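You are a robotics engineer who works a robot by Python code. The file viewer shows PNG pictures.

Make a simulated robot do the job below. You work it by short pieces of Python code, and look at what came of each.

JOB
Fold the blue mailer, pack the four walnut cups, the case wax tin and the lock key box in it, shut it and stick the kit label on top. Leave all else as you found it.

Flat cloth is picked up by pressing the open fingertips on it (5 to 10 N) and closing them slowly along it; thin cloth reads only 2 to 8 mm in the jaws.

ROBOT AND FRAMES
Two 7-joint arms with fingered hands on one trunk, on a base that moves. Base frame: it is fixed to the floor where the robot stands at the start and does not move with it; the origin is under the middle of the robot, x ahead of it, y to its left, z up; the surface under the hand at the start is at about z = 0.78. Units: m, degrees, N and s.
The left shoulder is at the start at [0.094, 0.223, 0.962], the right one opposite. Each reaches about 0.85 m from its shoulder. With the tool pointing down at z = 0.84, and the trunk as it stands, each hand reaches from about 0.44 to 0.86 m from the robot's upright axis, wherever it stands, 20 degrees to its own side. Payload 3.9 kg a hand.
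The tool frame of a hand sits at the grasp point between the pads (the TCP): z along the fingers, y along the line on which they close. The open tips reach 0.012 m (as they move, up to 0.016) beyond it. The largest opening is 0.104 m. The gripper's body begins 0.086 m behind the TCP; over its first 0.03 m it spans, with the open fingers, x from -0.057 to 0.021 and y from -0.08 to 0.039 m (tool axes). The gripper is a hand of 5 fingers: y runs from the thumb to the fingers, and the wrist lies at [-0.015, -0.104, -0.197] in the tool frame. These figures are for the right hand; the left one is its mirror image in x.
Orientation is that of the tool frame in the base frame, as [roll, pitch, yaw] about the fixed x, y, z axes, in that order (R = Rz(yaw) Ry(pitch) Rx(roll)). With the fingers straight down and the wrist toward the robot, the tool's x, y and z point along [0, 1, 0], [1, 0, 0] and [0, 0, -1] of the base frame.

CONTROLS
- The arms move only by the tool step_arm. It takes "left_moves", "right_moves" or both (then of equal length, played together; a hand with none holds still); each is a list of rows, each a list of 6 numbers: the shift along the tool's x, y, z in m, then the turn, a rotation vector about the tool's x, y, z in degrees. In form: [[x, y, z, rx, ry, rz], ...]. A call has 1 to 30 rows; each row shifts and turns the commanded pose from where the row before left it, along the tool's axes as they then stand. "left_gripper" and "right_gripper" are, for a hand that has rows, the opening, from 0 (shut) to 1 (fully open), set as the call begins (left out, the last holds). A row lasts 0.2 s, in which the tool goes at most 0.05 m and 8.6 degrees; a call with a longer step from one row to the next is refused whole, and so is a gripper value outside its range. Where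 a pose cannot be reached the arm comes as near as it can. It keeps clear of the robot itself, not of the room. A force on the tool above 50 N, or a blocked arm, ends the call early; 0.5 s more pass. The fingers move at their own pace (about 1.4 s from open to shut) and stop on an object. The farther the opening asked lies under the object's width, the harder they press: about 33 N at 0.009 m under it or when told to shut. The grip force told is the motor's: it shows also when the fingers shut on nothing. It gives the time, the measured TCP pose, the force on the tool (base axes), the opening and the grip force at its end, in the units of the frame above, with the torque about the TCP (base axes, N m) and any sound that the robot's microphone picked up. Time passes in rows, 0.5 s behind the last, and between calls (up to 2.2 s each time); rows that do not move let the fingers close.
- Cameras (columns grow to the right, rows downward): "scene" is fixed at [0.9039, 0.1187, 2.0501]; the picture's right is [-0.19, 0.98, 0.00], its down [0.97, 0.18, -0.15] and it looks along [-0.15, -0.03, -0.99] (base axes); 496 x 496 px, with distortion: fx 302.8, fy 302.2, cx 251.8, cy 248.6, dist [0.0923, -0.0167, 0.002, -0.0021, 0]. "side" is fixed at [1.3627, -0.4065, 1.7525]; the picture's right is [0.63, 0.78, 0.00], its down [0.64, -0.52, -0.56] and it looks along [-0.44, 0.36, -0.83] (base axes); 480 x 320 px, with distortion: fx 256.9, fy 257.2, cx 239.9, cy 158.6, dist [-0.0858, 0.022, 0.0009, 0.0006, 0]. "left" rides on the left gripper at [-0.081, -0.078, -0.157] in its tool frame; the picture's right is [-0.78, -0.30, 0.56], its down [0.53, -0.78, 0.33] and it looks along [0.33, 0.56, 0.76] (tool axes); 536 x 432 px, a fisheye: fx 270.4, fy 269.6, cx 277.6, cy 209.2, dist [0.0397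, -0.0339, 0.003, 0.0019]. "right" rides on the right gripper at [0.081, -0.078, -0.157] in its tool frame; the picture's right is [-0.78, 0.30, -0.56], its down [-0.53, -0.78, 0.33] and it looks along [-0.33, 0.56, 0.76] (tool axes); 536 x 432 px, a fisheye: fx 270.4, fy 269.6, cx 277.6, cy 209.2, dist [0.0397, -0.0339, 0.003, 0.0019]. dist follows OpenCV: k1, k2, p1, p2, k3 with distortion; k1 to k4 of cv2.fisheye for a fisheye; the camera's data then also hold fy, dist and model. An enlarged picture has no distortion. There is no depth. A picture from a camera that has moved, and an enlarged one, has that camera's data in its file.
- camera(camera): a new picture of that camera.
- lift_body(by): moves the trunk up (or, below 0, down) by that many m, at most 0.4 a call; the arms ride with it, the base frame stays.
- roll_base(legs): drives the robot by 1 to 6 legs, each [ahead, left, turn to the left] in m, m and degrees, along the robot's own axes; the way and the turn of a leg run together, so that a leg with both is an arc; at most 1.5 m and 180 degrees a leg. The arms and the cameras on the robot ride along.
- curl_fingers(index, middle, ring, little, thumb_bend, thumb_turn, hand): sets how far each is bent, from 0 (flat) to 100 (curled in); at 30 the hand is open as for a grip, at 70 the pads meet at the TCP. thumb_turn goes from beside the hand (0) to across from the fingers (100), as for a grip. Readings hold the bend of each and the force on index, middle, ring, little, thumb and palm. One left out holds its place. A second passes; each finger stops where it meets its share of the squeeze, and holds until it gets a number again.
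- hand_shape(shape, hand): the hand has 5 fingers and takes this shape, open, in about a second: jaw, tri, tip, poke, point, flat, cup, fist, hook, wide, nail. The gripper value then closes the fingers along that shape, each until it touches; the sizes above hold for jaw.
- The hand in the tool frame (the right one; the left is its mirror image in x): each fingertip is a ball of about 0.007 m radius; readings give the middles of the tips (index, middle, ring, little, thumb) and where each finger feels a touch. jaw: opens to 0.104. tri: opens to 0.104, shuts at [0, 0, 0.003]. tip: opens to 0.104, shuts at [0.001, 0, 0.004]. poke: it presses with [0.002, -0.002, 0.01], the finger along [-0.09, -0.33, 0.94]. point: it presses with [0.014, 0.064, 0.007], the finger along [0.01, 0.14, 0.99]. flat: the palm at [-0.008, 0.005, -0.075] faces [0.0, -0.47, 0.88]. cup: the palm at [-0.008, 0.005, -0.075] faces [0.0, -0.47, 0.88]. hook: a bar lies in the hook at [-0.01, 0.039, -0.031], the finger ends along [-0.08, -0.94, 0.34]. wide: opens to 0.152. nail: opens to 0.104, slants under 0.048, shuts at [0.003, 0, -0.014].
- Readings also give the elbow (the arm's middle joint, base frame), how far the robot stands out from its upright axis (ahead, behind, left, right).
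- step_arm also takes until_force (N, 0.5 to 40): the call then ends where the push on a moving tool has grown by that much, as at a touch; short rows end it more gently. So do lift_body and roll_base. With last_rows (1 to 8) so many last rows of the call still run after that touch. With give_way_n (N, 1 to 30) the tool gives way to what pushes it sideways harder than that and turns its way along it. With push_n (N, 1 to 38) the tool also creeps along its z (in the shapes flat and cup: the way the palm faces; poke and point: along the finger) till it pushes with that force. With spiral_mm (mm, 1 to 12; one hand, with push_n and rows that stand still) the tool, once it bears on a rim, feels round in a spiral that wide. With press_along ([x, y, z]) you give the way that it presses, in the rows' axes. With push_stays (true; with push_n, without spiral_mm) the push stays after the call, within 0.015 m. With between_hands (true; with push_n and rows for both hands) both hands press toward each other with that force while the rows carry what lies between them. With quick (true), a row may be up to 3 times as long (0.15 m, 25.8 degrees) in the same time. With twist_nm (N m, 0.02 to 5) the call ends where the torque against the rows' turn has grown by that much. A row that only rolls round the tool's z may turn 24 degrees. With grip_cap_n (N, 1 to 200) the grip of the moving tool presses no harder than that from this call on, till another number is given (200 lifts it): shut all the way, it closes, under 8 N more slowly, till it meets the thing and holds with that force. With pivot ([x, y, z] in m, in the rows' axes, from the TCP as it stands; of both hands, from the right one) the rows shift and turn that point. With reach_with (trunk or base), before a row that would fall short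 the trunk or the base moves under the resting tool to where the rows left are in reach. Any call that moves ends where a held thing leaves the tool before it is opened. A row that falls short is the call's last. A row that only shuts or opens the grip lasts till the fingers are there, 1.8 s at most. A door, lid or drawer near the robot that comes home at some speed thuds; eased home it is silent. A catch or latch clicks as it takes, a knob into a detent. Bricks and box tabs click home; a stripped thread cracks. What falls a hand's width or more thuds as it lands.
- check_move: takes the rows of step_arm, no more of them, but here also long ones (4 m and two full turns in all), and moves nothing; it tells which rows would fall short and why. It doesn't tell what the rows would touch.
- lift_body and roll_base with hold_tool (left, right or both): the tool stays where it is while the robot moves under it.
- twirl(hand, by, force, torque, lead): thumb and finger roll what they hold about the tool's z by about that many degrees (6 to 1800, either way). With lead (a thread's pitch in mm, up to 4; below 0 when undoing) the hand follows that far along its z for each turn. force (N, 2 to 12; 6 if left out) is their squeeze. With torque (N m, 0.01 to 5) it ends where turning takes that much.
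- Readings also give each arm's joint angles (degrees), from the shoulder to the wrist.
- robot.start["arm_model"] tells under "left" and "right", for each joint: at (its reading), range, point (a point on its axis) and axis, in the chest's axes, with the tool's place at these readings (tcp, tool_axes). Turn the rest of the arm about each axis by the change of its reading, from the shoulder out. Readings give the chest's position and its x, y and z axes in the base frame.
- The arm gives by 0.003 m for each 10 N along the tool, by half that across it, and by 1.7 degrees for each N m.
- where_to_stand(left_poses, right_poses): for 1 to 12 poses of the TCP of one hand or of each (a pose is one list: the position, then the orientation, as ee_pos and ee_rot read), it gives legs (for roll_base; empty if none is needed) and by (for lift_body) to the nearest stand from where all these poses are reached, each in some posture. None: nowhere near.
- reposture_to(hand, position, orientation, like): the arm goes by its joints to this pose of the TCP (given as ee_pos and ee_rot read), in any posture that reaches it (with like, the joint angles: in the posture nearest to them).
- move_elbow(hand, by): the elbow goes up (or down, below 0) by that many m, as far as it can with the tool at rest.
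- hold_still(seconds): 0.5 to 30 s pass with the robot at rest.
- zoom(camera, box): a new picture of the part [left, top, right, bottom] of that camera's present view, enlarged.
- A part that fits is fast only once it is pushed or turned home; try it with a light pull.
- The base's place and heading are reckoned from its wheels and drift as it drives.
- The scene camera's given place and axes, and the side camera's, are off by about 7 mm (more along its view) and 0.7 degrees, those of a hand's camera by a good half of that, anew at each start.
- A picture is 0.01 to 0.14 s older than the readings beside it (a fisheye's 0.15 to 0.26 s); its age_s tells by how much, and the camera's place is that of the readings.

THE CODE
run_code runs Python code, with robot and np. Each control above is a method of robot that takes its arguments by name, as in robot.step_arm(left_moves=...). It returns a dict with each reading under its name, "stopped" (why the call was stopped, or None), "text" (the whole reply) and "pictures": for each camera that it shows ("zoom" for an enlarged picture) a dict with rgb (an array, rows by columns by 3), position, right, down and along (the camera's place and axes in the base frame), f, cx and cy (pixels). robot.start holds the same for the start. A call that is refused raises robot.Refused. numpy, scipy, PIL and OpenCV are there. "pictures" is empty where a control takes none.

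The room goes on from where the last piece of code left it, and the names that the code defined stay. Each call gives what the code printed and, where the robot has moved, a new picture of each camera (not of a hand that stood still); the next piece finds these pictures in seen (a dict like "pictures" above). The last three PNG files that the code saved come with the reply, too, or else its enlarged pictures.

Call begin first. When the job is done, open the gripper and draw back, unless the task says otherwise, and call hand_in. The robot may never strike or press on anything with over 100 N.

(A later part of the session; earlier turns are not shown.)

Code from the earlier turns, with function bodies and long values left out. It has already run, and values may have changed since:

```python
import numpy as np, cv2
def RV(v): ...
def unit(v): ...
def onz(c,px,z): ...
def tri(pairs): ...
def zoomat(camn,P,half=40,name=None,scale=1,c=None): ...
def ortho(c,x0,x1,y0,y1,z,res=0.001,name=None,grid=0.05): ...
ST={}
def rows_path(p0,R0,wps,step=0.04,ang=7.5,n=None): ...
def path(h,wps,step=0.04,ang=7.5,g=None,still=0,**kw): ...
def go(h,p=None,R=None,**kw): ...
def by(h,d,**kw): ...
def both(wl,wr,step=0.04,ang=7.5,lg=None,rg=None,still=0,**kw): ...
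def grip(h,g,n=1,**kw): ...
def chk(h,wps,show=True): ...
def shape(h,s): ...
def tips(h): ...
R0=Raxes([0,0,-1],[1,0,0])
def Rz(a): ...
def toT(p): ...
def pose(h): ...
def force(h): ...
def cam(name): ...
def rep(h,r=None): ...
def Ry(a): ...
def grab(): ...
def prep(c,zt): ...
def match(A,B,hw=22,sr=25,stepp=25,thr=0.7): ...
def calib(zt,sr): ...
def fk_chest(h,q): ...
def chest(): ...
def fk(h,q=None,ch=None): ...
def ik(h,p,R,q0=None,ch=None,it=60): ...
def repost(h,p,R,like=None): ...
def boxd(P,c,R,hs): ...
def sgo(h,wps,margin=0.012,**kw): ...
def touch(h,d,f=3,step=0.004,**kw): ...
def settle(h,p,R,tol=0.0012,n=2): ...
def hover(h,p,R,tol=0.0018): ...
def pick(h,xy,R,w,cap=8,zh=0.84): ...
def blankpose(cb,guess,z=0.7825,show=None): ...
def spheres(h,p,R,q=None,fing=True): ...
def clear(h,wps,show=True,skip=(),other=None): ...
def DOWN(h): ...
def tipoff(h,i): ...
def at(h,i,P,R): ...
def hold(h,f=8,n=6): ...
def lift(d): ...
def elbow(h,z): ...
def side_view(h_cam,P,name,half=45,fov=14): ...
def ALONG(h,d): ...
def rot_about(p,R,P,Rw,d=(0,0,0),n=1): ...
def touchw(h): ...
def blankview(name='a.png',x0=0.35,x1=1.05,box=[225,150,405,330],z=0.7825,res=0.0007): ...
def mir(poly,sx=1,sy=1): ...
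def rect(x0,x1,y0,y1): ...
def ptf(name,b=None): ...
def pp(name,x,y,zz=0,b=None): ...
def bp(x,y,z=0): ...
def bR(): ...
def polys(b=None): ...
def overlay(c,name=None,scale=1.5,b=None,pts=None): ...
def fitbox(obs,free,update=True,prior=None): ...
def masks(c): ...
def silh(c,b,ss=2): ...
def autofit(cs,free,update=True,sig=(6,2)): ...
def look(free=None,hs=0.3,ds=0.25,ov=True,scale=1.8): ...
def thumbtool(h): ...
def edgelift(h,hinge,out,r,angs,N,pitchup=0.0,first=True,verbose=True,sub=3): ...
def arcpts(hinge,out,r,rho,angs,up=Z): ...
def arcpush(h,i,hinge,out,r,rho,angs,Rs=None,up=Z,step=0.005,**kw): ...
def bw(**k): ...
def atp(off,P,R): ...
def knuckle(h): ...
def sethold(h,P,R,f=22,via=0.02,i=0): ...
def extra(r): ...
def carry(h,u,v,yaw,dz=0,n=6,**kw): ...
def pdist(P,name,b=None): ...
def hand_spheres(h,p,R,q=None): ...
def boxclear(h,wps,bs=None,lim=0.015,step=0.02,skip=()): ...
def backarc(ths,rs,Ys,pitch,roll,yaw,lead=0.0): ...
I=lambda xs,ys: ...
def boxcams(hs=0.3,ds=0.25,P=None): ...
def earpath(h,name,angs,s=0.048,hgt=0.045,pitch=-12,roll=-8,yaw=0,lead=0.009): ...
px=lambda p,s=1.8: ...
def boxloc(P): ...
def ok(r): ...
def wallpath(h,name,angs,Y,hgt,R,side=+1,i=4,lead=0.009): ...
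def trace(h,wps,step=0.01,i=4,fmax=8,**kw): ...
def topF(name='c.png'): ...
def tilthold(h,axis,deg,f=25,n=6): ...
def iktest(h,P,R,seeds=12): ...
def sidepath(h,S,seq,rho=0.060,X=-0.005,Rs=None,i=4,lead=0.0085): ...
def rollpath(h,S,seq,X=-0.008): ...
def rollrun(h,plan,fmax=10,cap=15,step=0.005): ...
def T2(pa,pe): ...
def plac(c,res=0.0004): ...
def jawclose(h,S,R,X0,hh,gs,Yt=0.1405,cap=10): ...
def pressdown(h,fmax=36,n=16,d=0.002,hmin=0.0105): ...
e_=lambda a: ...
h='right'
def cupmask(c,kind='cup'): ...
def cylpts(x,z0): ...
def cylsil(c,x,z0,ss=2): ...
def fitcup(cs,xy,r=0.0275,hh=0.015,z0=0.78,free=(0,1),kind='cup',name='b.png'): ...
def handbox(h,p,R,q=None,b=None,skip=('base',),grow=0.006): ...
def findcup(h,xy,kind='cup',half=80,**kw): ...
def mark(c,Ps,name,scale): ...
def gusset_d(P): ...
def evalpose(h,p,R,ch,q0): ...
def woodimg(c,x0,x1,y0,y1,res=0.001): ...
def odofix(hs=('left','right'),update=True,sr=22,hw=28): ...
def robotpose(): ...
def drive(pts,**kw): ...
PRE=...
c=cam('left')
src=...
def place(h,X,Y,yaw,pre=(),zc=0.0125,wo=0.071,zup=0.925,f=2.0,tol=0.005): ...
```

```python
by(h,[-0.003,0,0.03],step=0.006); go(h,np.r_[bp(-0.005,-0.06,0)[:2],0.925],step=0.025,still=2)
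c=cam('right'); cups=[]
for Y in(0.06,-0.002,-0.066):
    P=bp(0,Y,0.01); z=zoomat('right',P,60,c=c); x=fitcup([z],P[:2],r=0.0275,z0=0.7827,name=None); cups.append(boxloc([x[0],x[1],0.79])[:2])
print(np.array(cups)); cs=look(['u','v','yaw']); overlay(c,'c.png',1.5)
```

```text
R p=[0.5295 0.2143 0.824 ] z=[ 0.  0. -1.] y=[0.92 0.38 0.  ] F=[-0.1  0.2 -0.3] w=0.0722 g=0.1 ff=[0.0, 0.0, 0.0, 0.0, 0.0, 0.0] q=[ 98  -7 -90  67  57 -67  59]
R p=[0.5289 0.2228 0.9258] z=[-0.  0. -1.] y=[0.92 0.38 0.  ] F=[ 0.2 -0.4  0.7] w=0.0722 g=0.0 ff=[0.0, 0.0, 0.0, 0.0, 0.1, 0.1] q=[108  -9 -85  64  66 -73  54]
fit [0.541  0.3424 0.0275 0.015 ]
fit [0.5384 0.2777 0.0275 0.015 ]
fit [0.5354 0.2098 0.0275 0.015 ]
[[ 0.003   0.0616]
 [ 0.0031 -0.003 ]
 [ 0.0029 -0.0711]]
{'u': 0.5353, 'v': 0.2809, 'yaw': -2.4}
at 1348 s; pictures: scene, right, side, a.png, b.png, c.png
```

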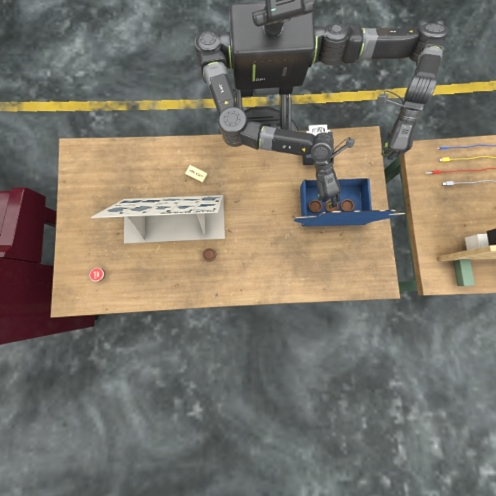

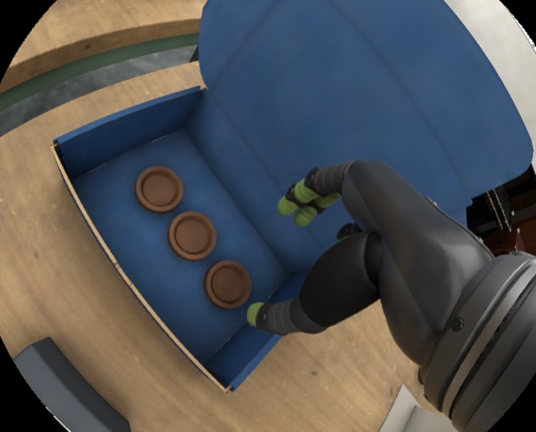

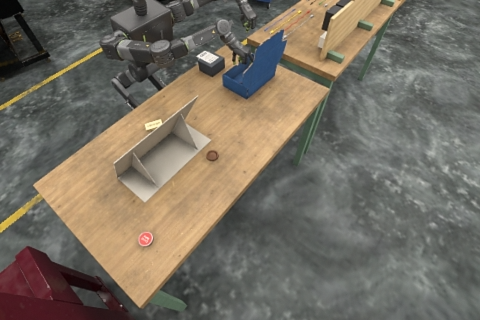

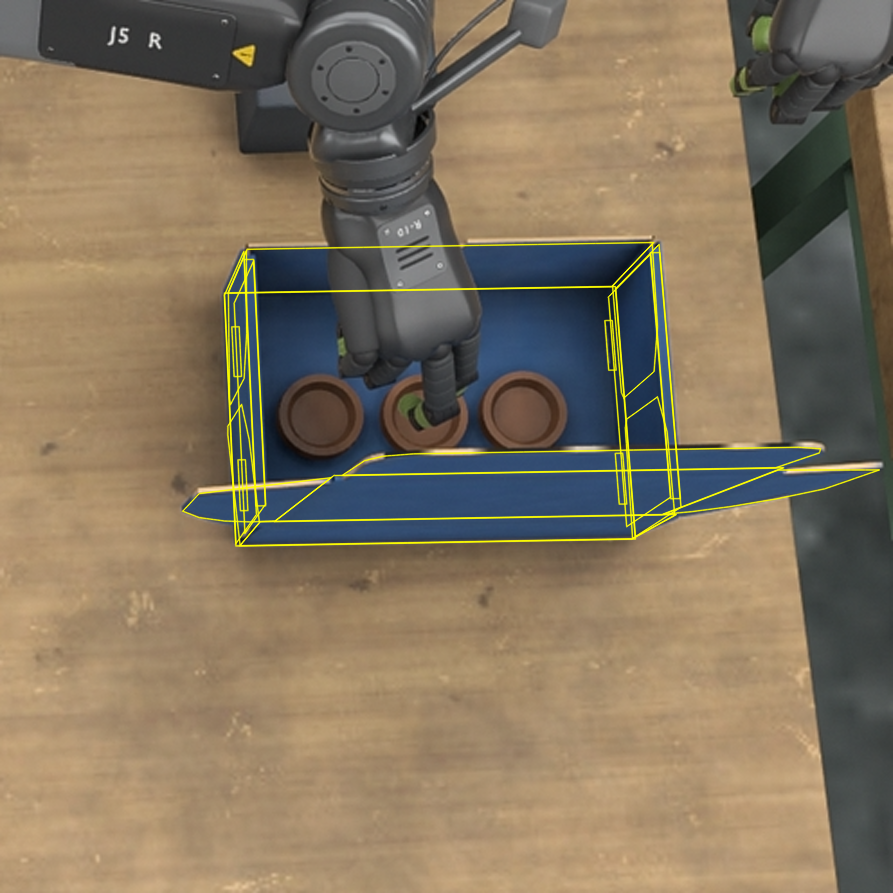

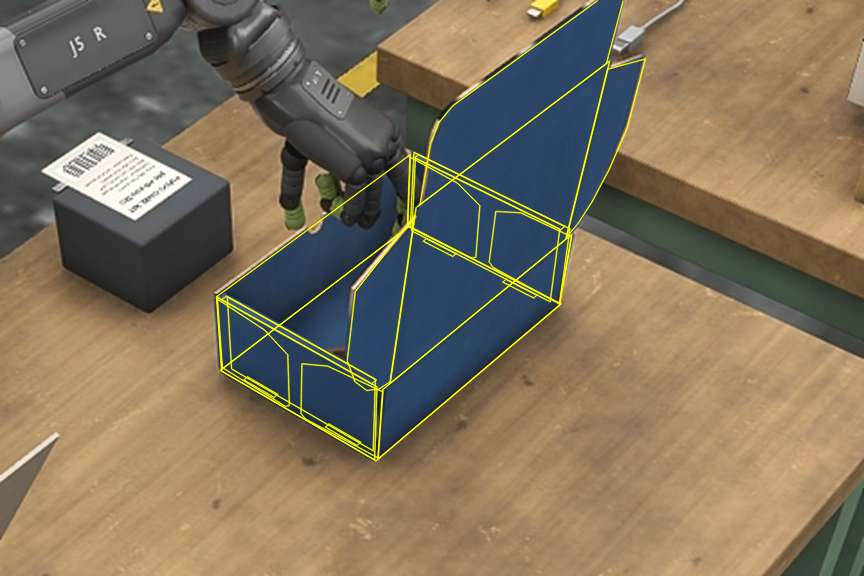

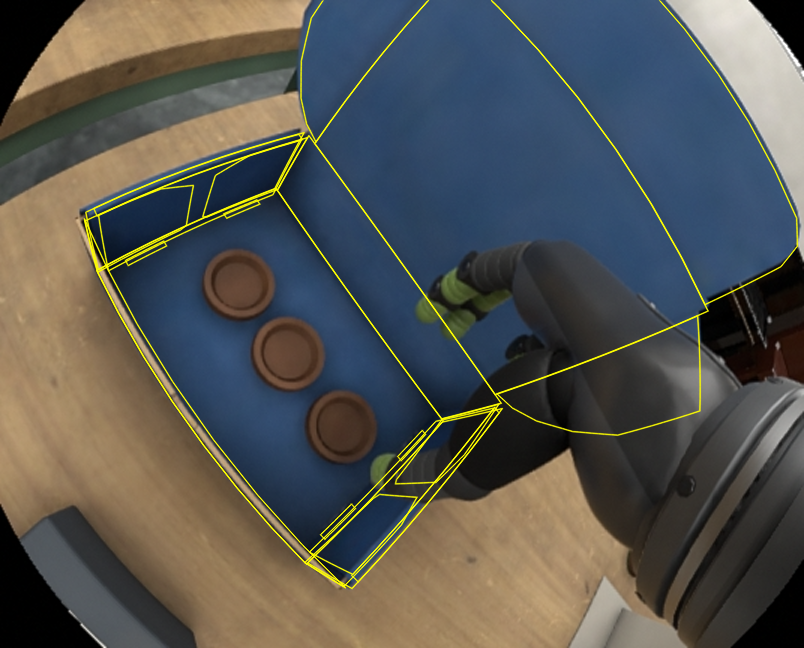

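```python
sgo('right',[(np.array([0.44,0.0,0.96]),Rz(10)@R0),(np.array([0.40,-0.20,0.96]),R0)],step=0.04,still=1)
h='left'; print(ST['left_fingertips'])
for X,pt in[(0.008,0),(0.03,-5),(0.05,-14),(0.066,-22),(0.066,-28)]:
    for Y in(0.064,-0.066):
        p,R=at(h,0,bp(X,Y,0.017),bR()@Ry(pt)@R0); q,e1,e2=ik(h,p,R,it=100); print(X,pt,Y,handbox(h,p,R,q),round(e1,3))
```

```text
right clear {} ik err 0.000 0.0 [111.  66. -78. 130.  74. -88.  64.]
R p=[ 0.3998 -0.2009  0.9623] z=[ 0. -0. -1.] y=[1. 0. 0.] F=[-0.5  0.5  0.1] w=0.0721 g=0.0 ff=[0.1, 0.0, 0.0, 0.0, 0.0, 0.1] q=[114  66 -77 130  76 -90  64]
[[-0.0015, 0.0005, 0.0029], [0.0089, -0.0039, -0.0466], [0.025, -0.0065, -0.0553], [0.0372, -0.0086, -0.0617], [-0.0061, -0.0029, -0.0417]]
0.008 0 0.064 (0.0116, 'iL:f3') 0.0
0.008 0 -0.066 (0.0285, 'B:f0') 0.0
0.03 -5 0.064 (0.0098, 'B:f0') 0.0
0.03 -5 -0.066 (0.0098, 'B:f0') 0.0
0.05 -14 0.064 (-0.0035, 'B:f0') 0.0
0.05 -14 -0.066 (-0.0035, 'B:f0') 0.0
0.066 -22 0.064 (-0.0076, 'B:f0') 0.0
0.066 -22 -0.066 (-0.0076, 'B:f0') 0.0
0.066 -28 0.064 (-0.0075, 'B:f0') 0.0
0.066 -28 -0.066 (-0.0075, 'B:f0') 0.0
at 1351 s; pictures: scene, right, side
```

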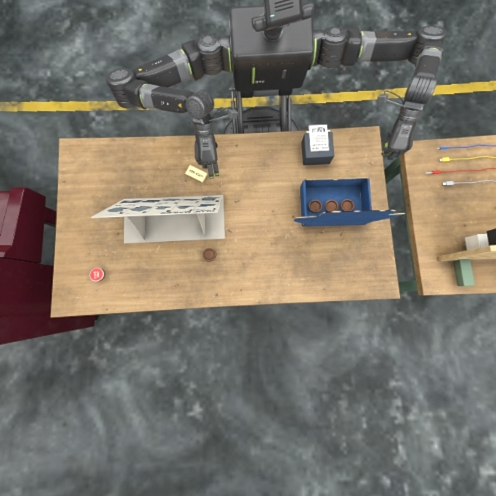

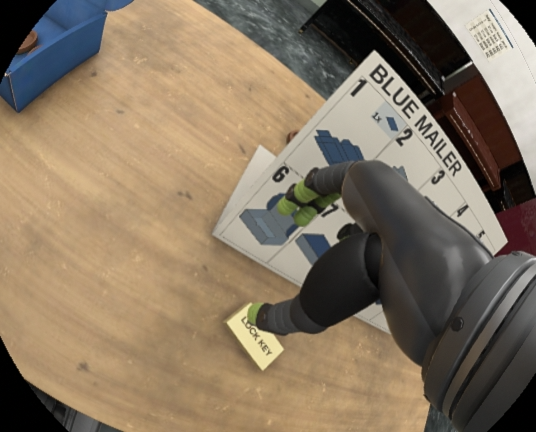

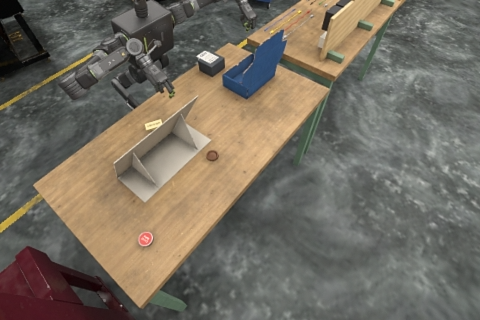

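```python
def pushcup(X0,Y0,X1,Y1,first=False):
    d=unit([X1-X0,Y1-Y0]); a=np.array([X0,Y0])-d*0.040; b=np.array([X1,Y1])-d*0.0345
    Ra=bR()@Rz(-8 if Y0>0.03 else 0)@Ry(7)@R0; Rb=bR()@Rz(-8 if Y0>0.03 else 0)@Ry(0)@R0
    w=[at(h,0,bp(a[0]+0.01,a[1],0.04),Ra),at(h,0,bp(*a,0.035),Ra),at(h,0,bp(*a,0.0125),Ra)]; w2=[at(h,0,bp(*b,0.0125),Rb)]; w3=[at(h,0,bp(b[0]-0.008,b[1],0.0125),Rb),at(h,0,bp(b[0]-0.015,b[1],0.04),Rb)]
    pre=[at(h,0,bp(-0.02,0.08,0.15),Ra),at(h,0,bp(-0.02,a[1],0.10),Ra)] if first else []
    m=clear(h,pre+w+w2+w3); bc=boxclear(h,pre+w+w2+w3,skip=('base',),lim=0.008); assert m>0.008 and min([v[0] for v in bc.values()]+[1])>0.001
    ok(path(h,pre+w[:2],step=0.025,still=2,quiet=True)); hover(h,*w[1])
    ok(path(h,w[2:],step=0.005,still=2,quiet=True,until_force=3)); hover(h,*w[2],tol=0.001); print(boxloc(tips(h)[0]),force(h))
    r=path(h,w2,step=0.005,still=1,quiet=True,until_force=3); print(boxloc(tips(h)[0]),force(h))
    path(h,w3,step=0.01,still=1,quiet=True)
pushcup(0.003,0.0616,0.054,0.063,first=True)
```

```text
left clear {} ik err 0.000 0.0 [101.  62. -93.  98.  71. -55.  31.]
left box {'F:thumb': (0.003, 4)}
[-0.0366  0.0603  0.0128] [ 0.3521  0.6372 -0.6   ]
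[0.0208 0.0626 0.0134] [-1.0643 -0.1652  0.1   ]
at 1361 s; pictures: scene, left, side
```

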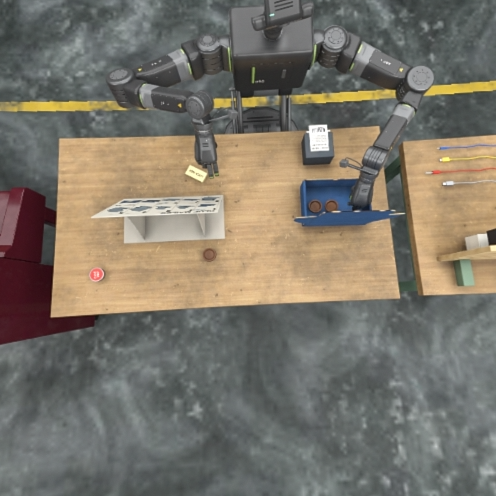

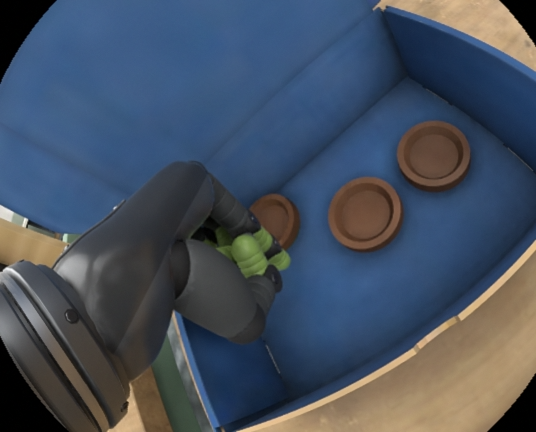

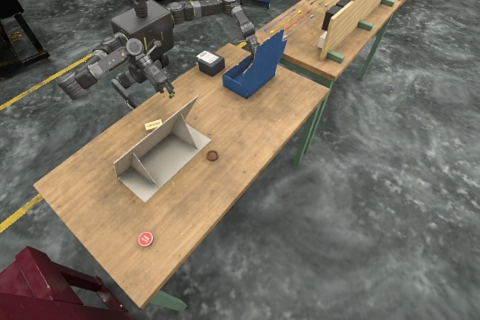

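```python
pushcup(0.003,-0.003,0.054,-0.002)
pushcup(0.003,-0.071,0.054,-0.065)
p,R=pose(h); w=[(p+[0,0,0.08],R),(np.r_[bp(-0.03,0.09,0)[:2],0.95],R)]; boxclear(h,w); sgo(h,w,step=0.025,still=2)
c=cam('left'); cups=[]
for Y in(0.063,-0.002,-0.065):
    P=bp(0.054,Y,0.01); z=zoomat('left',P,60,c=c); x=fitcup([z],P[:2],r=0.0275,z0=0.7827,name=None); cups.append(boxloc([x[0],x[1],0.79])[:2])
print(np.array(cups)); overlay(c,'c.png',1.5)
```

```text
left clear {} ik err 0.000 0.0 [ 99.  54. -90. 103.  60. -64.  53.]
left box {'F:thumb': (0.004, 2)}
[-0.0363 -0.0041  0.0127] [0.4572 0.2025 0.1   ]
[ 0.0197 -0.0015  0.0126] [ 0.4572  0.2025 -0.1   ]
left clear {} ik err 0.000 0.0 [ 99.  46. -90. 104.  56. -69.  62.]
left box {'F:thumb': (0.004, 2)}
[-0.0383 -0.0763  0.0123] [-0.3521 -0.6372 -1.4   ]
[ 0.0212 -0.0697  0.0121] [-0.6445 -0.5698 -0.3   ]
left box {}
left clear {} ik err 0.000 0.0 [110.  66. -82. 102.  77. -74.  34.]
L p=[0.5087 0.3736 0.9506] z=[-0.   -0.01 -1.  ] y=[ 1.   -0.04 -0.  ] F=[-0.4 -0.8 -0.2] w=0.0001 g=0.0 ff=[0.0, 0.0, 0.1, 0.1, 0.0, 0.0] q=[110  66 -82 102  77 -74  34]
fit [0.5917 0.3465 0.0275 0.015 ]
fit [0.5875 0.2816 0.0275 0.015 ]
fit [0.5867 0.2133 0.0275 0.015 ]
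[[ 0.0536  0.0679]
 [ 0.0521  0.0029]
 [ 0.0543 -0.0654]]
at 1380 s; pictures: scene, left, side, c.png
```

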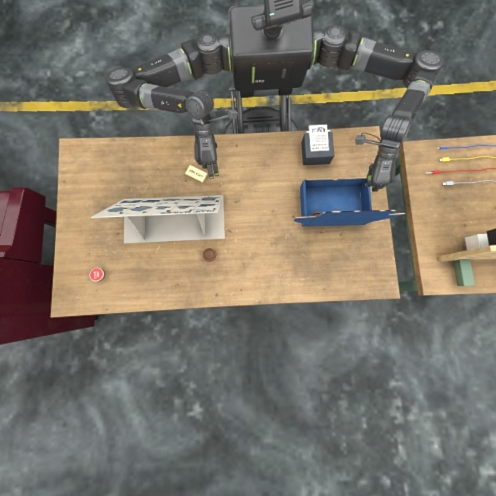

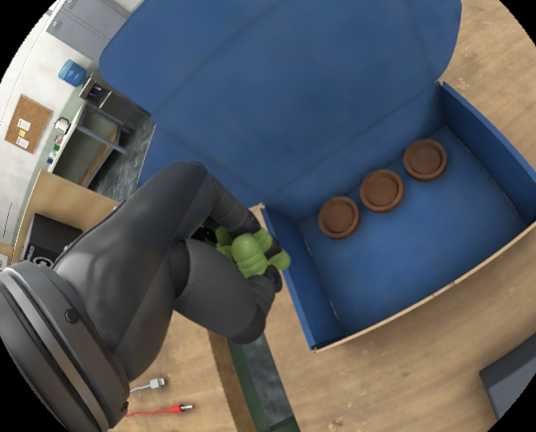

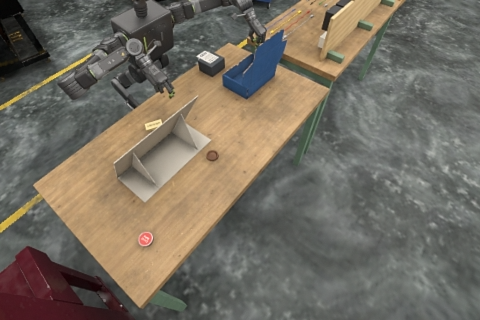

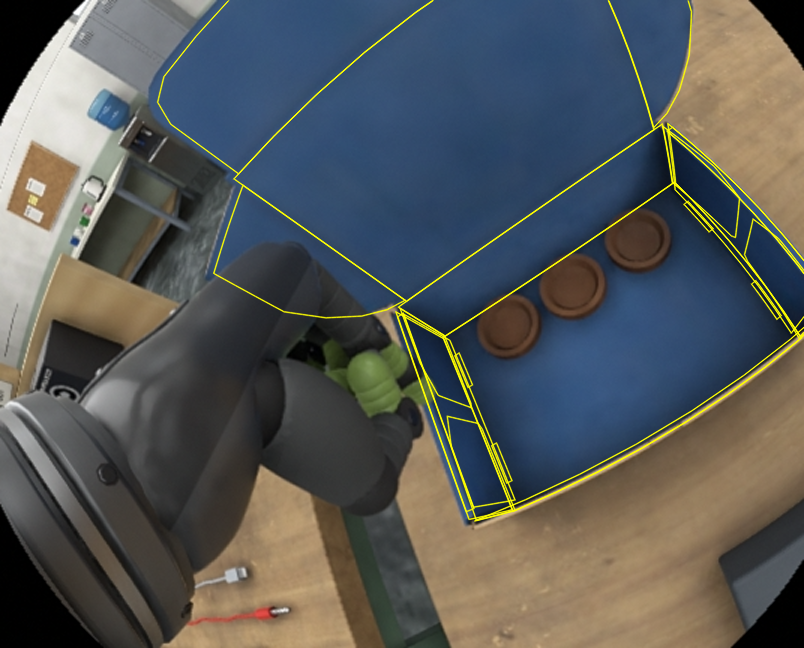

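```python
wl=[(np.array([0.40,0.35,0.97]),Rz(-20)@R0)]; wr=[(np.array([0.40,-0.365,0.96]),Rz(0)@R0)]
clear('left',wl); clear('right',wr)
both(wl,wr,still=1); shape('left','tri')
print(toT(ST['left_elbow']),toT(ST['right_elbow']))
drive([(-0.05,-0.33,0)]); odofix(); print(robotpose())
```

```text
left clear {} ik err 0.000 0.0 [113.  80. -78. 120.  91. -75.  22.]
right clear {} ik err 0.000 0.0 [111.  88. -77. 118.  83. -79.  31.]
L p=[0.4018 0.3493 0.9697] z=[ 0.01  0.01 -1.  ] y=[ 0.94 -0.35  0.01] F=[ 0.6 -1.2  0.1] w=0.0001 g=0.0 ff=[0.0, 0.0, 0.0, 0.0, 0.1, 0.1] q=[111  80 -76 120  90 -76  22]
R p=[ 0.3991 -0.3625  0.9612] z=[ 0. -0. -1.] y=[ 1.  0. -0.] F=[-0.7  0.3 -0.6] w=0.0721 g=0.1 ff=[0.0, 0.0, 0.1, 0.1, 0.0, 0.1] q=[108  88 -74 119  82 -79  32]
[0.0888 0.5799 1.057 ] [ 0.0467 -0.5179  1.0505]
stopped None [-0.0548 -0.3295  0.0199]
left 266 matches [ 0.001 -0.001]
right 264 matches [0.    0.001]
odo shift [ 0.0002 -0.0002] at [ 0.4148 -0.3761] turn -0.06 rms 0.6
[-0.0546 -0.3292 -0.0406]
at 1387 s; pictures: scene, right, left, side, 1476_zoom.png, 1478_zoom.png
```

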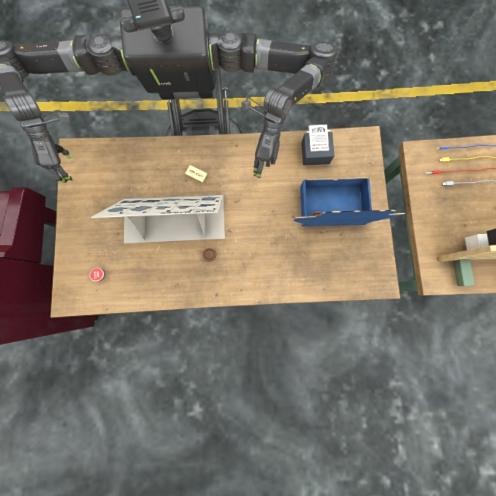

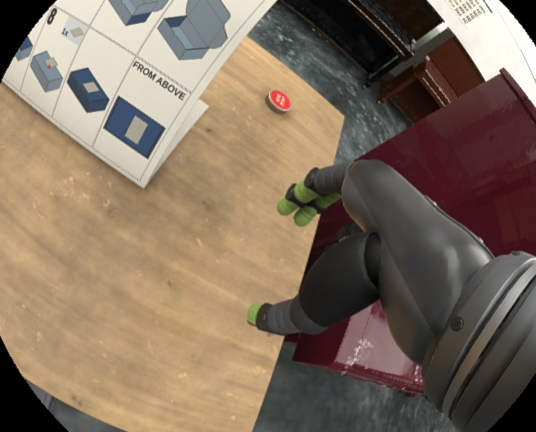

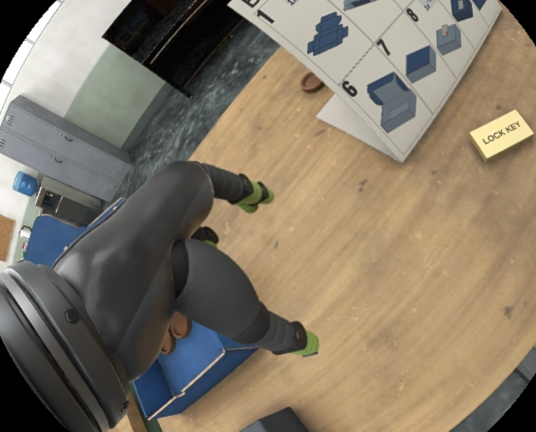

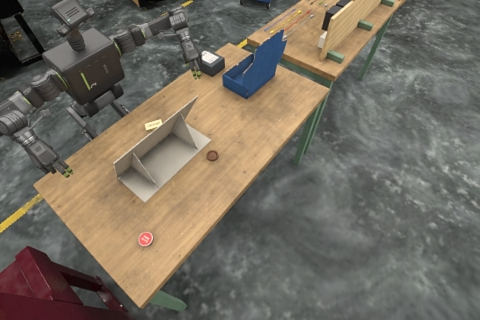

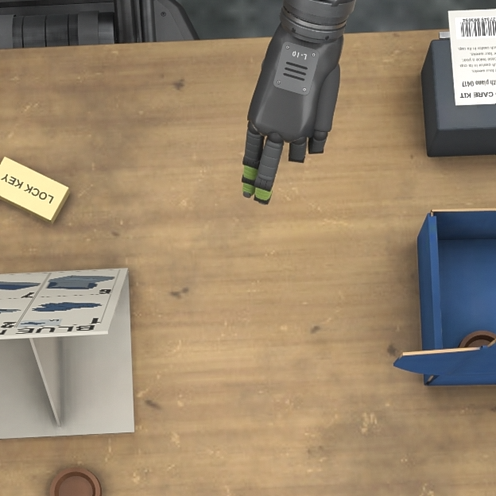

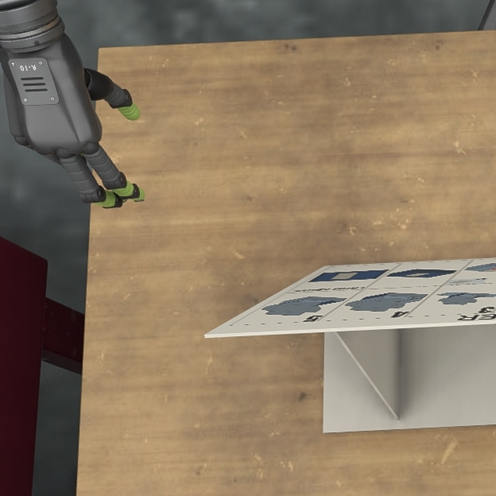

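```python
sc=cam('scene'); sd=cam('side')
print(onz(sc,[95,325],0.05), tri([(sc,[37,188]),(sd,[28,248])]), tri([(sc,[55,210]),(sd,[52,262])]))
drive([(0.065,-0.33,0)]); odofix(); print(robotpose())
```

```text
[ 1.006  -1.0708  0.05  ] (array([ 0.3219, -1.0654,  0.6391]), [0.0123, 0.0123]) (array([ 0.3943, -1.0537,  0.5327]), [0.0162, 0.0162])
stopped None [ 0.0667 -0.3355 -0.1406]
left 235 matches [-0.002  0.002]
right 216 matches [-0.002  0.002]
odo shift [-0.0023  0.0019] at [ 0.5572 -0.3758] turn 0.05 rms 0.2
[ 0.0644 -0.334  -0.09  ]
at 1392 s; pictures: scene, right, left, side, 1484_zoom.png, 1486_zoom.png
```

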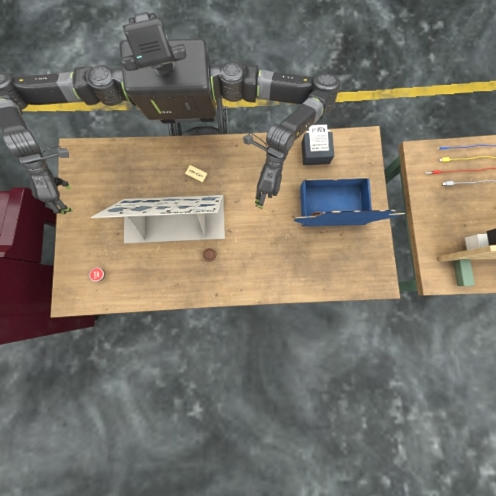

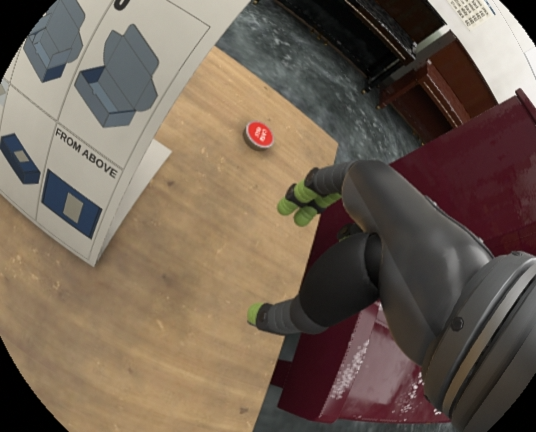

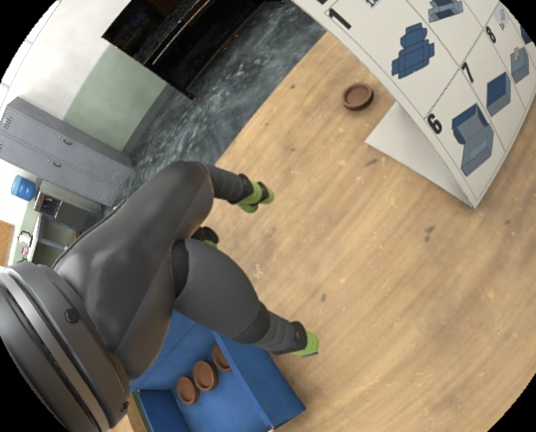

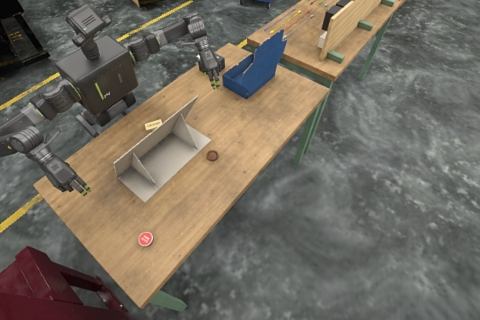

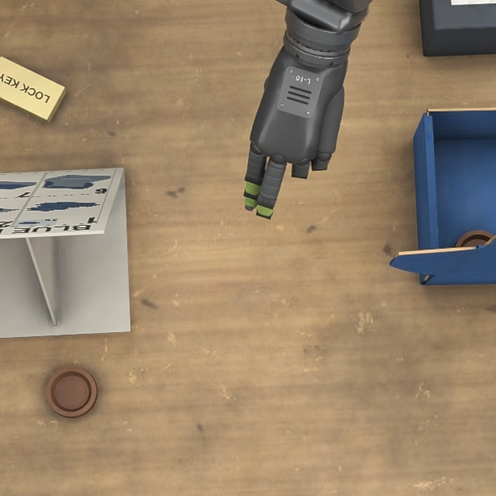

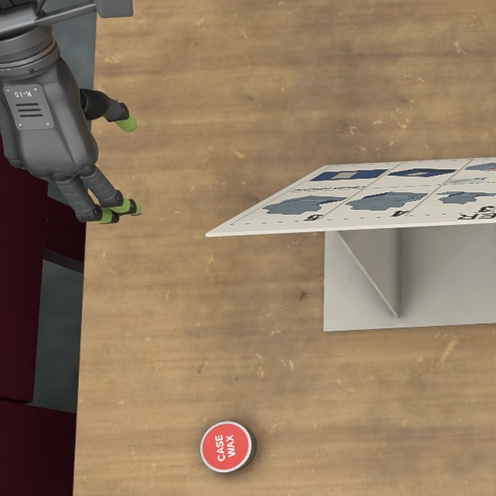

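```python
def plclear(h,wps,step=0.015):
    p,R=pose(h); q=np.array(ST[h+'_joint angles']); ch=chest(); best={}
    for j,wp in enumerate(wps):
        for row in rows_path(p,R,[wp],step,10):
            p=p+R@np.array(row[:3]); R=R@RV(row[3:]); q,e,o,el=evalpose(h,p,R,ch,q)
            for k,v in o.items():
                if k not in best or v[0]<best[k][0]: best[k]=v+(j,)
    print(best,q,e,el); return min(v[0] for v in best.values())
RD=Rz(-84)@R0
w=[(np.array([0.66,-0.04,0.90]),Rz(-45)@R0),(np.array([0.725,-0.15,0.83]),RD)]
w2=[(np.array([0.722,-0.255,0.815]),RD),(np.array([0.717,-0.255,0.792]),RD)]
plclear('left',w+w2); clear('left',w+w2); boxclear('left',w+w2,lim=0.04); chk('left',w+w2)
```

```text
{'pl': (0.024, 'cam', 2), 'gus': (0.067, 'cam', 3)} [ 92.  17. -79.  44. 111. -71. -63.] 0.0 [ 0.44 -0.03  0.99]
left clear {'placard': (0.024, 'cam')} ik err 0.000 0.0 [ 92.  17. -79.  44. 111. -71. -63.]
left box {}
every row is in reach
left fingertips at the last pose, as now bent (base frame): [[0.769, -0.145, 0.788], [0.785, -0.142, 0.787], [0.779, -0.074, 0.846], [0.79, -0.069, 0.853], [0.738, -0.033, 0.789]]
at 1394 s; pictures: scene, side
```

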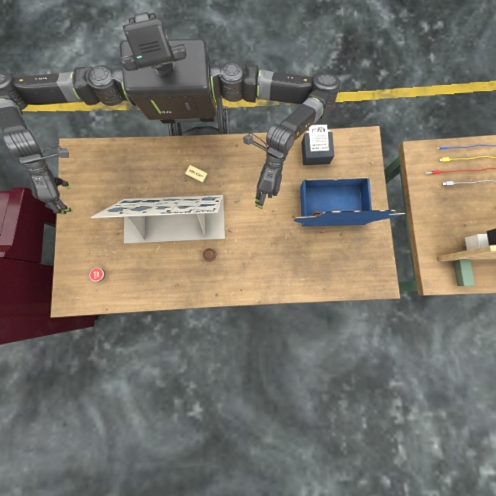

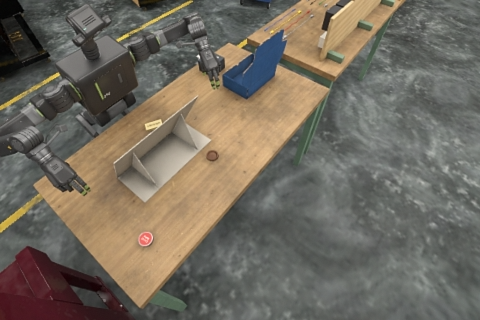

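```python
h='left'
sgo(h,w,step=0.03,g=0.76,still=2)
x=findcup(h,(0.717,-0.255),half=60)
zoomat('scene',[0.66,-0.17,0.92],55,'a.png',1.3); zoomat('side',[0.66,-0.17,0.92],55,'c.png',1.3)
print(toT(ST['left_elbow']))
```

```text
left clear {} ik err 0.000 0.0 [ 95.  24. -77.  39. 114. -81. -72.]
L p=[ 0.7251 -0.1505  0.8274] z=[ 0. -0. -1.] y=[ 0.1  -0.99  0.  ] F=[0.  0.  0.5] w=0.0794 g=0.0 ff=[0.0, 0.1, 0.0, 0.1, 0.1, 0.1] q=[ 95  26 -76  41 112 -81 -71]
fit [ 0.7159 -0.2539  0.0265  0.015 ]
[0.4324 0.013  1.0141]
at 1400 s; pictures: scene, left, side, b.png, a.png, c.png
```

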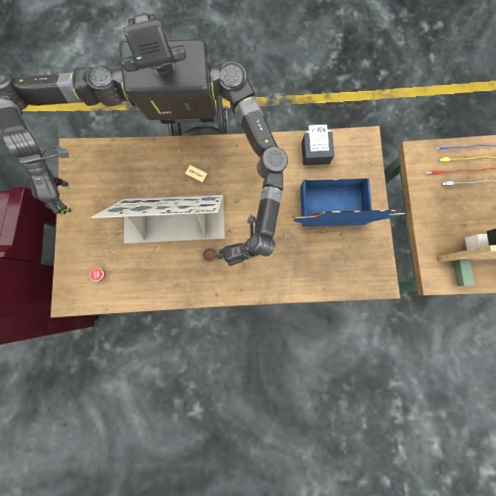

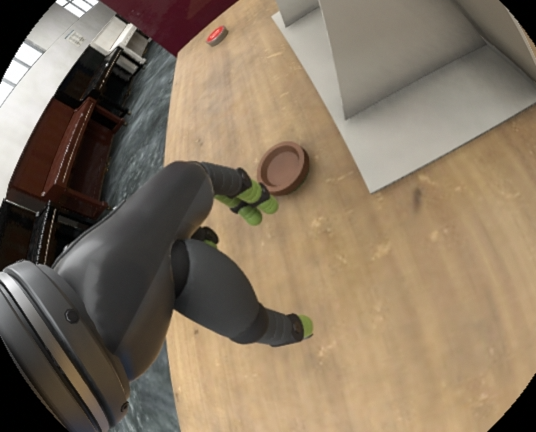

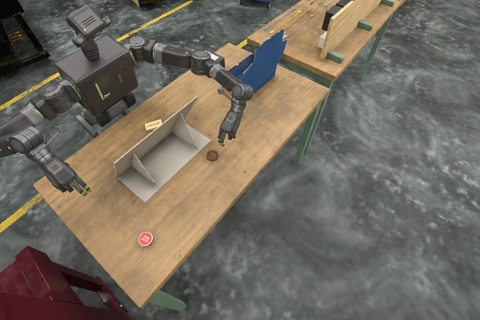

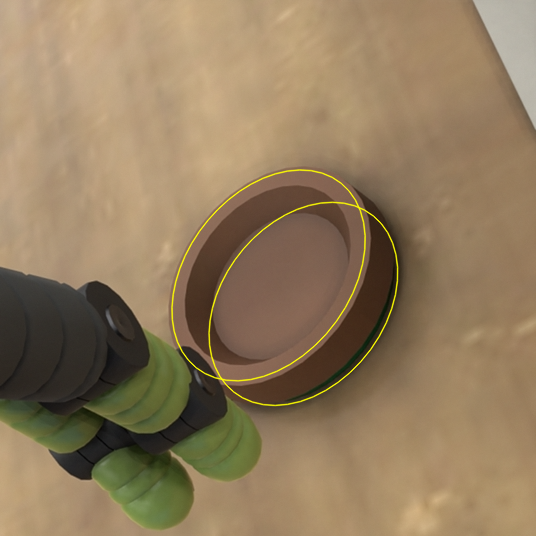

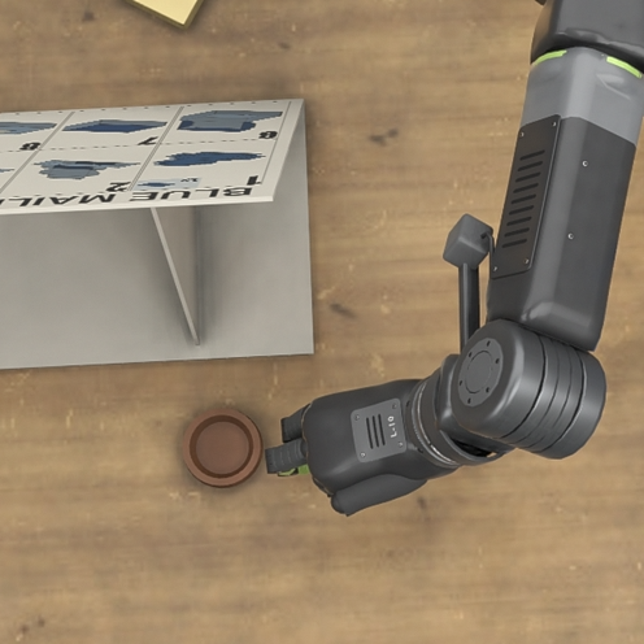

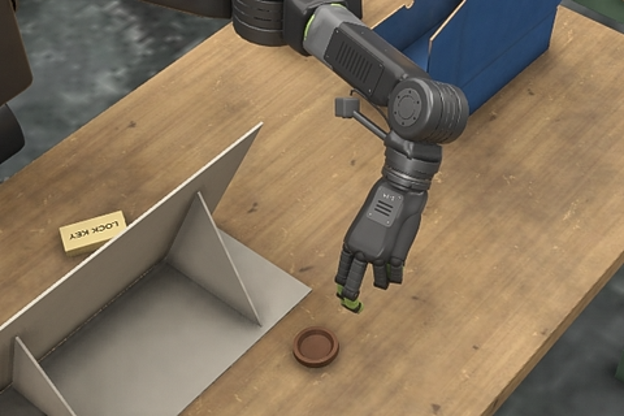

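```python
xy=np.array([0.7162,-0.2542])
w2=[(np.array([0.724,-0.20,0.816]),RD),(np.r_[xy+[0.002,0],0.816],RD)]
plclear(h,w2); ok(path(h,w2,step=0.012,still=2,quiet=True))
go(h,np.r_[xy,0.806],RD,still=2,quiet=True); hover(h,np.r_[xy,0.806],RD); rep(h)
touch(h,[0,0,-0.022],f=3,step=0.002,quiet=True); print('touch',pose(h)[0],tips(h)[:,2]); assert tips(h)[:,2].min()<0.7905
grip(h,0.0,n=8,grip_cap_n=9); print(tips(h)[:,2])
by(h,[0.003,0,0.018],step=0.004); print(ST[h+'_fingertips'])
assert ST['left_finger forces'][4]>4
w=[(np.array([0.725,-0.15,0.82]),RD)]; plclear(h,w); path(h,w,step=0.015,still=1)
```

```text
{'pl': (0.02, 'cam', 1), 'gus': (0.071, 'cam', 1)} [ 94.  18. -77.  45. 110. -73. -61.] 0.0 [ 0.44 -0.03  1.  ]
L p=[ 0.7152 -0.2529  0.8065] z=[ 0. -0. -1.] y=[ 0.1  -0.99  0.  ] F=[-0.4  1.1 -0.7] w=0.0794 g=0.1 ff=[0.0, 0.0, 0.0, 0.1, 0.0, 0.0] q=[ 92  19 -77  48 109 -72 -61]
   STOPPED: stopped in row 11 (left hand): the force on the tool changed by as much as was asked; the commanded pose now lies on the row's line, as far along as the tool got
touch [ 0.7168 -0.2531  0.7928] [0.7885 0.7886 0.8481 0.8545 0.7892]
L p=[ 0.7167 -0.253   0.793 ] z=[ 0. -0. -1.] y=[ 0.1  -0.99  0.  ] F=[-0.3  0.1  1.1] w=0.0477 g=9.2 ff=[4.7, 3.7, 0.0, 0.0, 8.5, 0.0] q=[ 91  19 -77  47 109 -72 -62]
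[0.7898 0.7903 0.8565 0.8612 0.7898]
L p=[ 0.719  -0.2527  0.8096] z=[ 0. -0. -1.] y=[ 0.1  -0.99  0.  ] F=[-0.5  0.4 -0.1] w=0.0472 g=9.4 ff=[4.5, 3.7, 0.0, 0.0, 8.3, 0.1] q=[ 92  18 -76  46 109 -73 -62]
[[-0.009, 0.0298, 0.0033], [0.0087, 0.0311, 0.0028], [0.0254, -0.0039, -0.0658], [0.037, -0.0061, -0.0708], [-0.0001, -0.0325, 0.0031]]
{'pl': (0.028, 'cam', 0), 'gus': (0.084, 'palm', 0)} [ 93.  25. -73.  40. 111. -81. -72.] 0.0 [0.43 0.01 1.01]
L p=[ 0.7256 -0.1514  0.8189] z=[ 0. -0. -1.] y=[ 0.1  -0.99  0.  ] F=[ 0.4 -0.8 -0.5] w=0.0473 g=9.2 ff=[4.8, 3.6, 0.1, 0.1, 8.4, 0.0] q=[ 93  26 -75  41 112 -80 -72]
at 1412 s; pictures: scene, left, side
```

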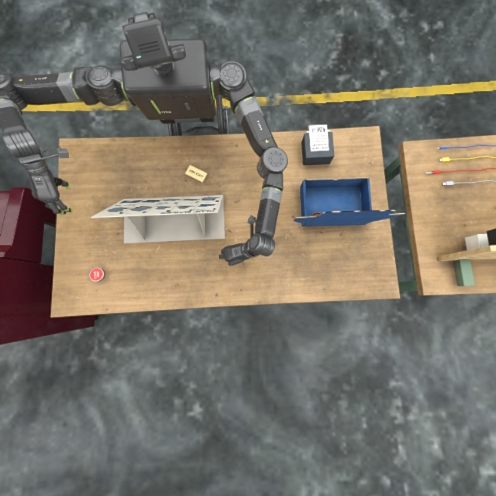

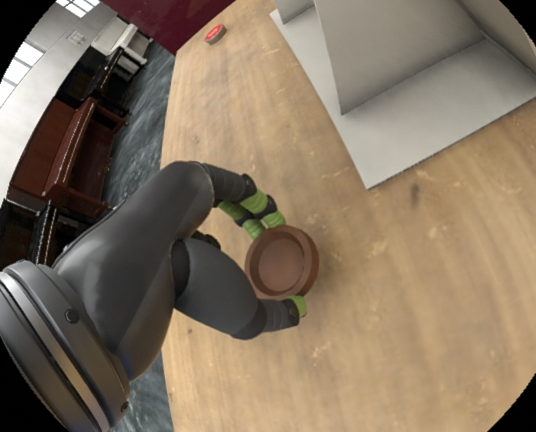

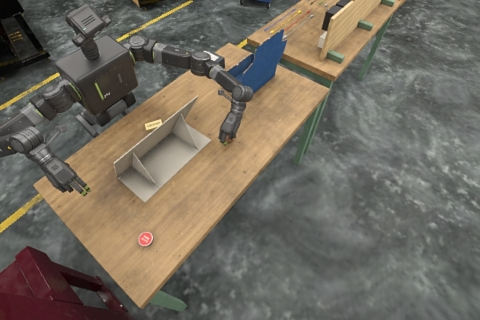

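```python
w=[(np.array([0.66,-0.04,0.89]),Rz(-45)@R0),(np.array([0.52,-0.03,0.95]),Rz(-15)@R0)]
plclear(h,w); boxclear(h,w,lim=0.04); sgo(h,w,step=0.03,still=1)
h='right'; RTn=Rz(10)@R0
w=[(np.array([0.62,-0.78,0.92]),Rz(5)@R0),(np.array([0.74,-0.76,0.88]),RTn),(np.array([0.77,-0.705,0.865]),RTn)]
plclear(h,w); chk(h,w); sgo(h,w,step=0.03,g=0.8,still=2); print(toT(ST['right_elbow']))
c=cam(h); z=zoomat(h,[0.77,-0.705,0.79],80,c=c)
ortho(z,0.72,0.82,-0.755,-0.655,0.798,res=0.0002,name='a.png',grid=0.01)
```

```text
{'pl': (0.092, 'cam', 0), 'gus': (0.137, 'palm', 0)} [108.  79. -76. 123.  84. -75.  31.] 0.0 [0.21 0.21 1.06]
left box {'dR:fore': (0.036, 0), 'dR:wrist': (0.036, 0)}
left clear {} ik err 0.000 0.0 [108.  79. -76. 123.  84. -75.  31.]
L p=[ 0.5197 -0.0306  0.9504] z=[-0.01 -0.   -1.  ] y=[ 0.97 -0.25 -0.01] F=[ 0.8 -1.   0.5] w=0.0473 g=8.9 ff=[4.6, 3.8, 0.0, 0.0, 8.2, 0.0] q=[105  78 -72 122  84 -76  31]
{'pl': (0.048, 'cam', 2), 'gus': (0.132, 'cam', 2)} [ 98.  45. -80.  56.  84. -59.   1.] 0.0 [ 0.37 -0.77  1.03]
every row is in reach
right fingertips at the last pose, as now bent (base frame): [[0.946, -0.492, 0.86], [0.953, -0.508, 0.861], [0.913, -0.543, 0.921], [0.916, -0.555, 0.927], [0.87, -0.534, 0.861]]
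right clear {'placard': (0.048, 'cam')} ik err 0.000 0.0 [ 98.  45. -81.  56.  84. -59.   1.]
R p=[ 0.7676 -0.7065  0.8641] z=[ 0.  0. -1.] y=[0.99 0.17 0.  ] F=[-0.5  0.3  0.3] w=0.0836 g=0.0 ff=[0.1, 0.0, 0.1, 0.0, 0.1, 0.0] q=[ 97  46 -79  57  83 -59   1]
[ 0.3661 -0.7793  1.0316]
at 1419 s; pictures: scene, right, left, side, a.png
```

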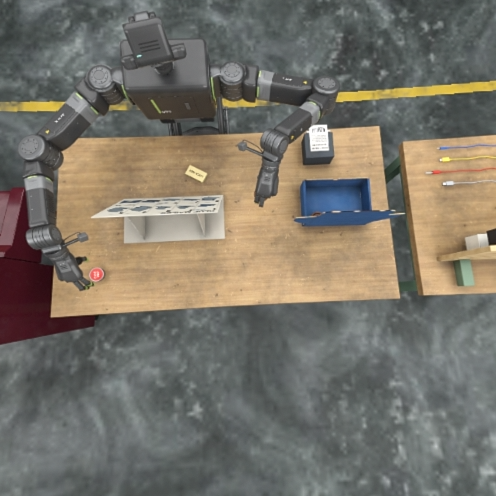

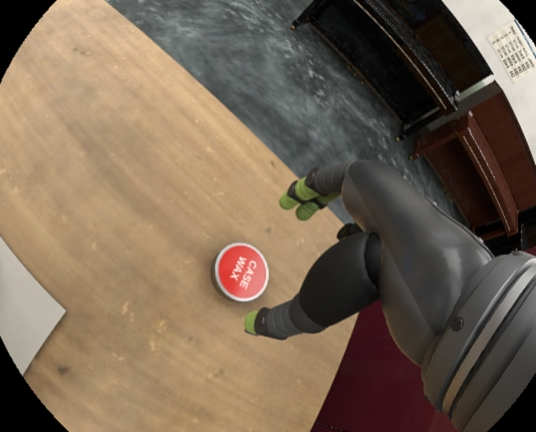

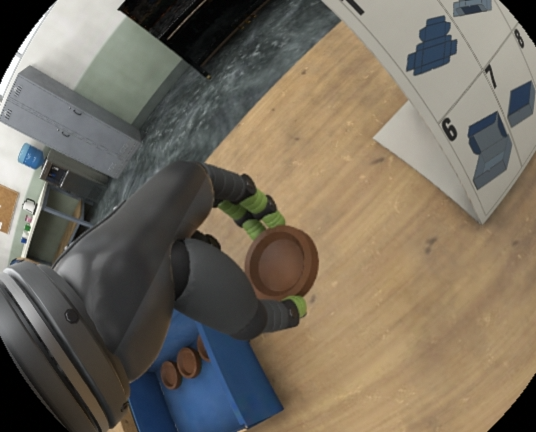

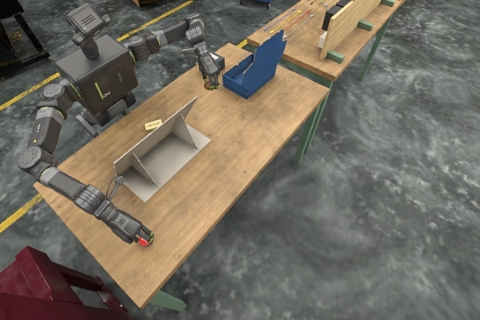

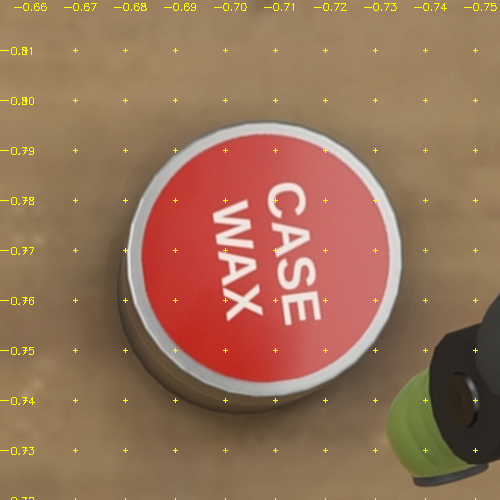

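```python
def pick(h,xy,R,w,cap=8,zh=0.84,zo=0.806):
    g=min(1,(w+0.024)/0.104)
    go(h,[xy[0],xy[1],zh],R,g=g,still=2,quiet=True)
    go(h,[xy[0],xy[1],zo],R,still=2,quiet=True); hover(h,np.array([xy[0],xy[1],zo]),R); rep(h)
    touch(h,[0,0,0.784-zo],f=3,step=0.002,quiet=True); print('touch',pose(h)[0],tips(h)[:,2])
    assert tips(h)[:,2].min()<0.7905
    grip(h,0.0,n=8,grip_cap_n=cap); print(tips(h)[:,2])
    by(h,[0,0,0.05],step=0.01); print(ST[h+'_fingertips'])
pick(h,(0.769,-0.707),RTn,0.056,cap=10,zo=0.812)
```

```text
R p=[ 0.7693 -0.7069  0.8111] z=[-0. -0. -1.] y=[ 0.98  0.18 -0.  ] F=[0.6 0.2 0.2] w=0.0781 g=0.0 ff=[0.0, 0.0, 0.1, 0.0, 0.0, 0.0] q=[ 92  45 -78  56  82 -54   0]
   STOPPED: stopped in row 13 (right hand): the force on the tool changed by as much as was asked; the commanded pose now lies on the row's line, as far along as the tool got
touch [ 0.7709 -0.7052  0.7924] [0.7887 0.7889 0.8477 0.8545 0.7889]
R p=[ 0.7701 -0.7067  0.7917] z=[ 0. -0. -1.] y=[0.98 0.18 0.  ] F=[-0.1  0.2  1.5] w=0.0471 g=9.7 ff=[6.5, 5.5, 0.0, 0.0, 9.3, 0.0] q=[ 89  45 -78  55  82 -52  -1]
[0.7877 0.788  0.8522 0.8602 0.7887]
R p=[ 0.7715 -0.7071  0.8424] z=[-0. -0. -1.] y=[ 0.98  0.18 -0.  ] F=[-0.1 -0.3 -0.8] w=0.0473 g=9.8 ff=[5.3, 4.7, 0.1, 0.0, 9.4, 0.0] q=[ 94  45 -76  56  81 -58   0]
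[[0.0086, 0.0284, 0.004], [-0.0095, 0.0298, 0.0037], [-0.0253, -0.0052, -0.0653], [-0.0371, -0.006, -0.07], [0.0, -0.0334, 0.003]]
at 1429 s; pictures: scene, right, side
```

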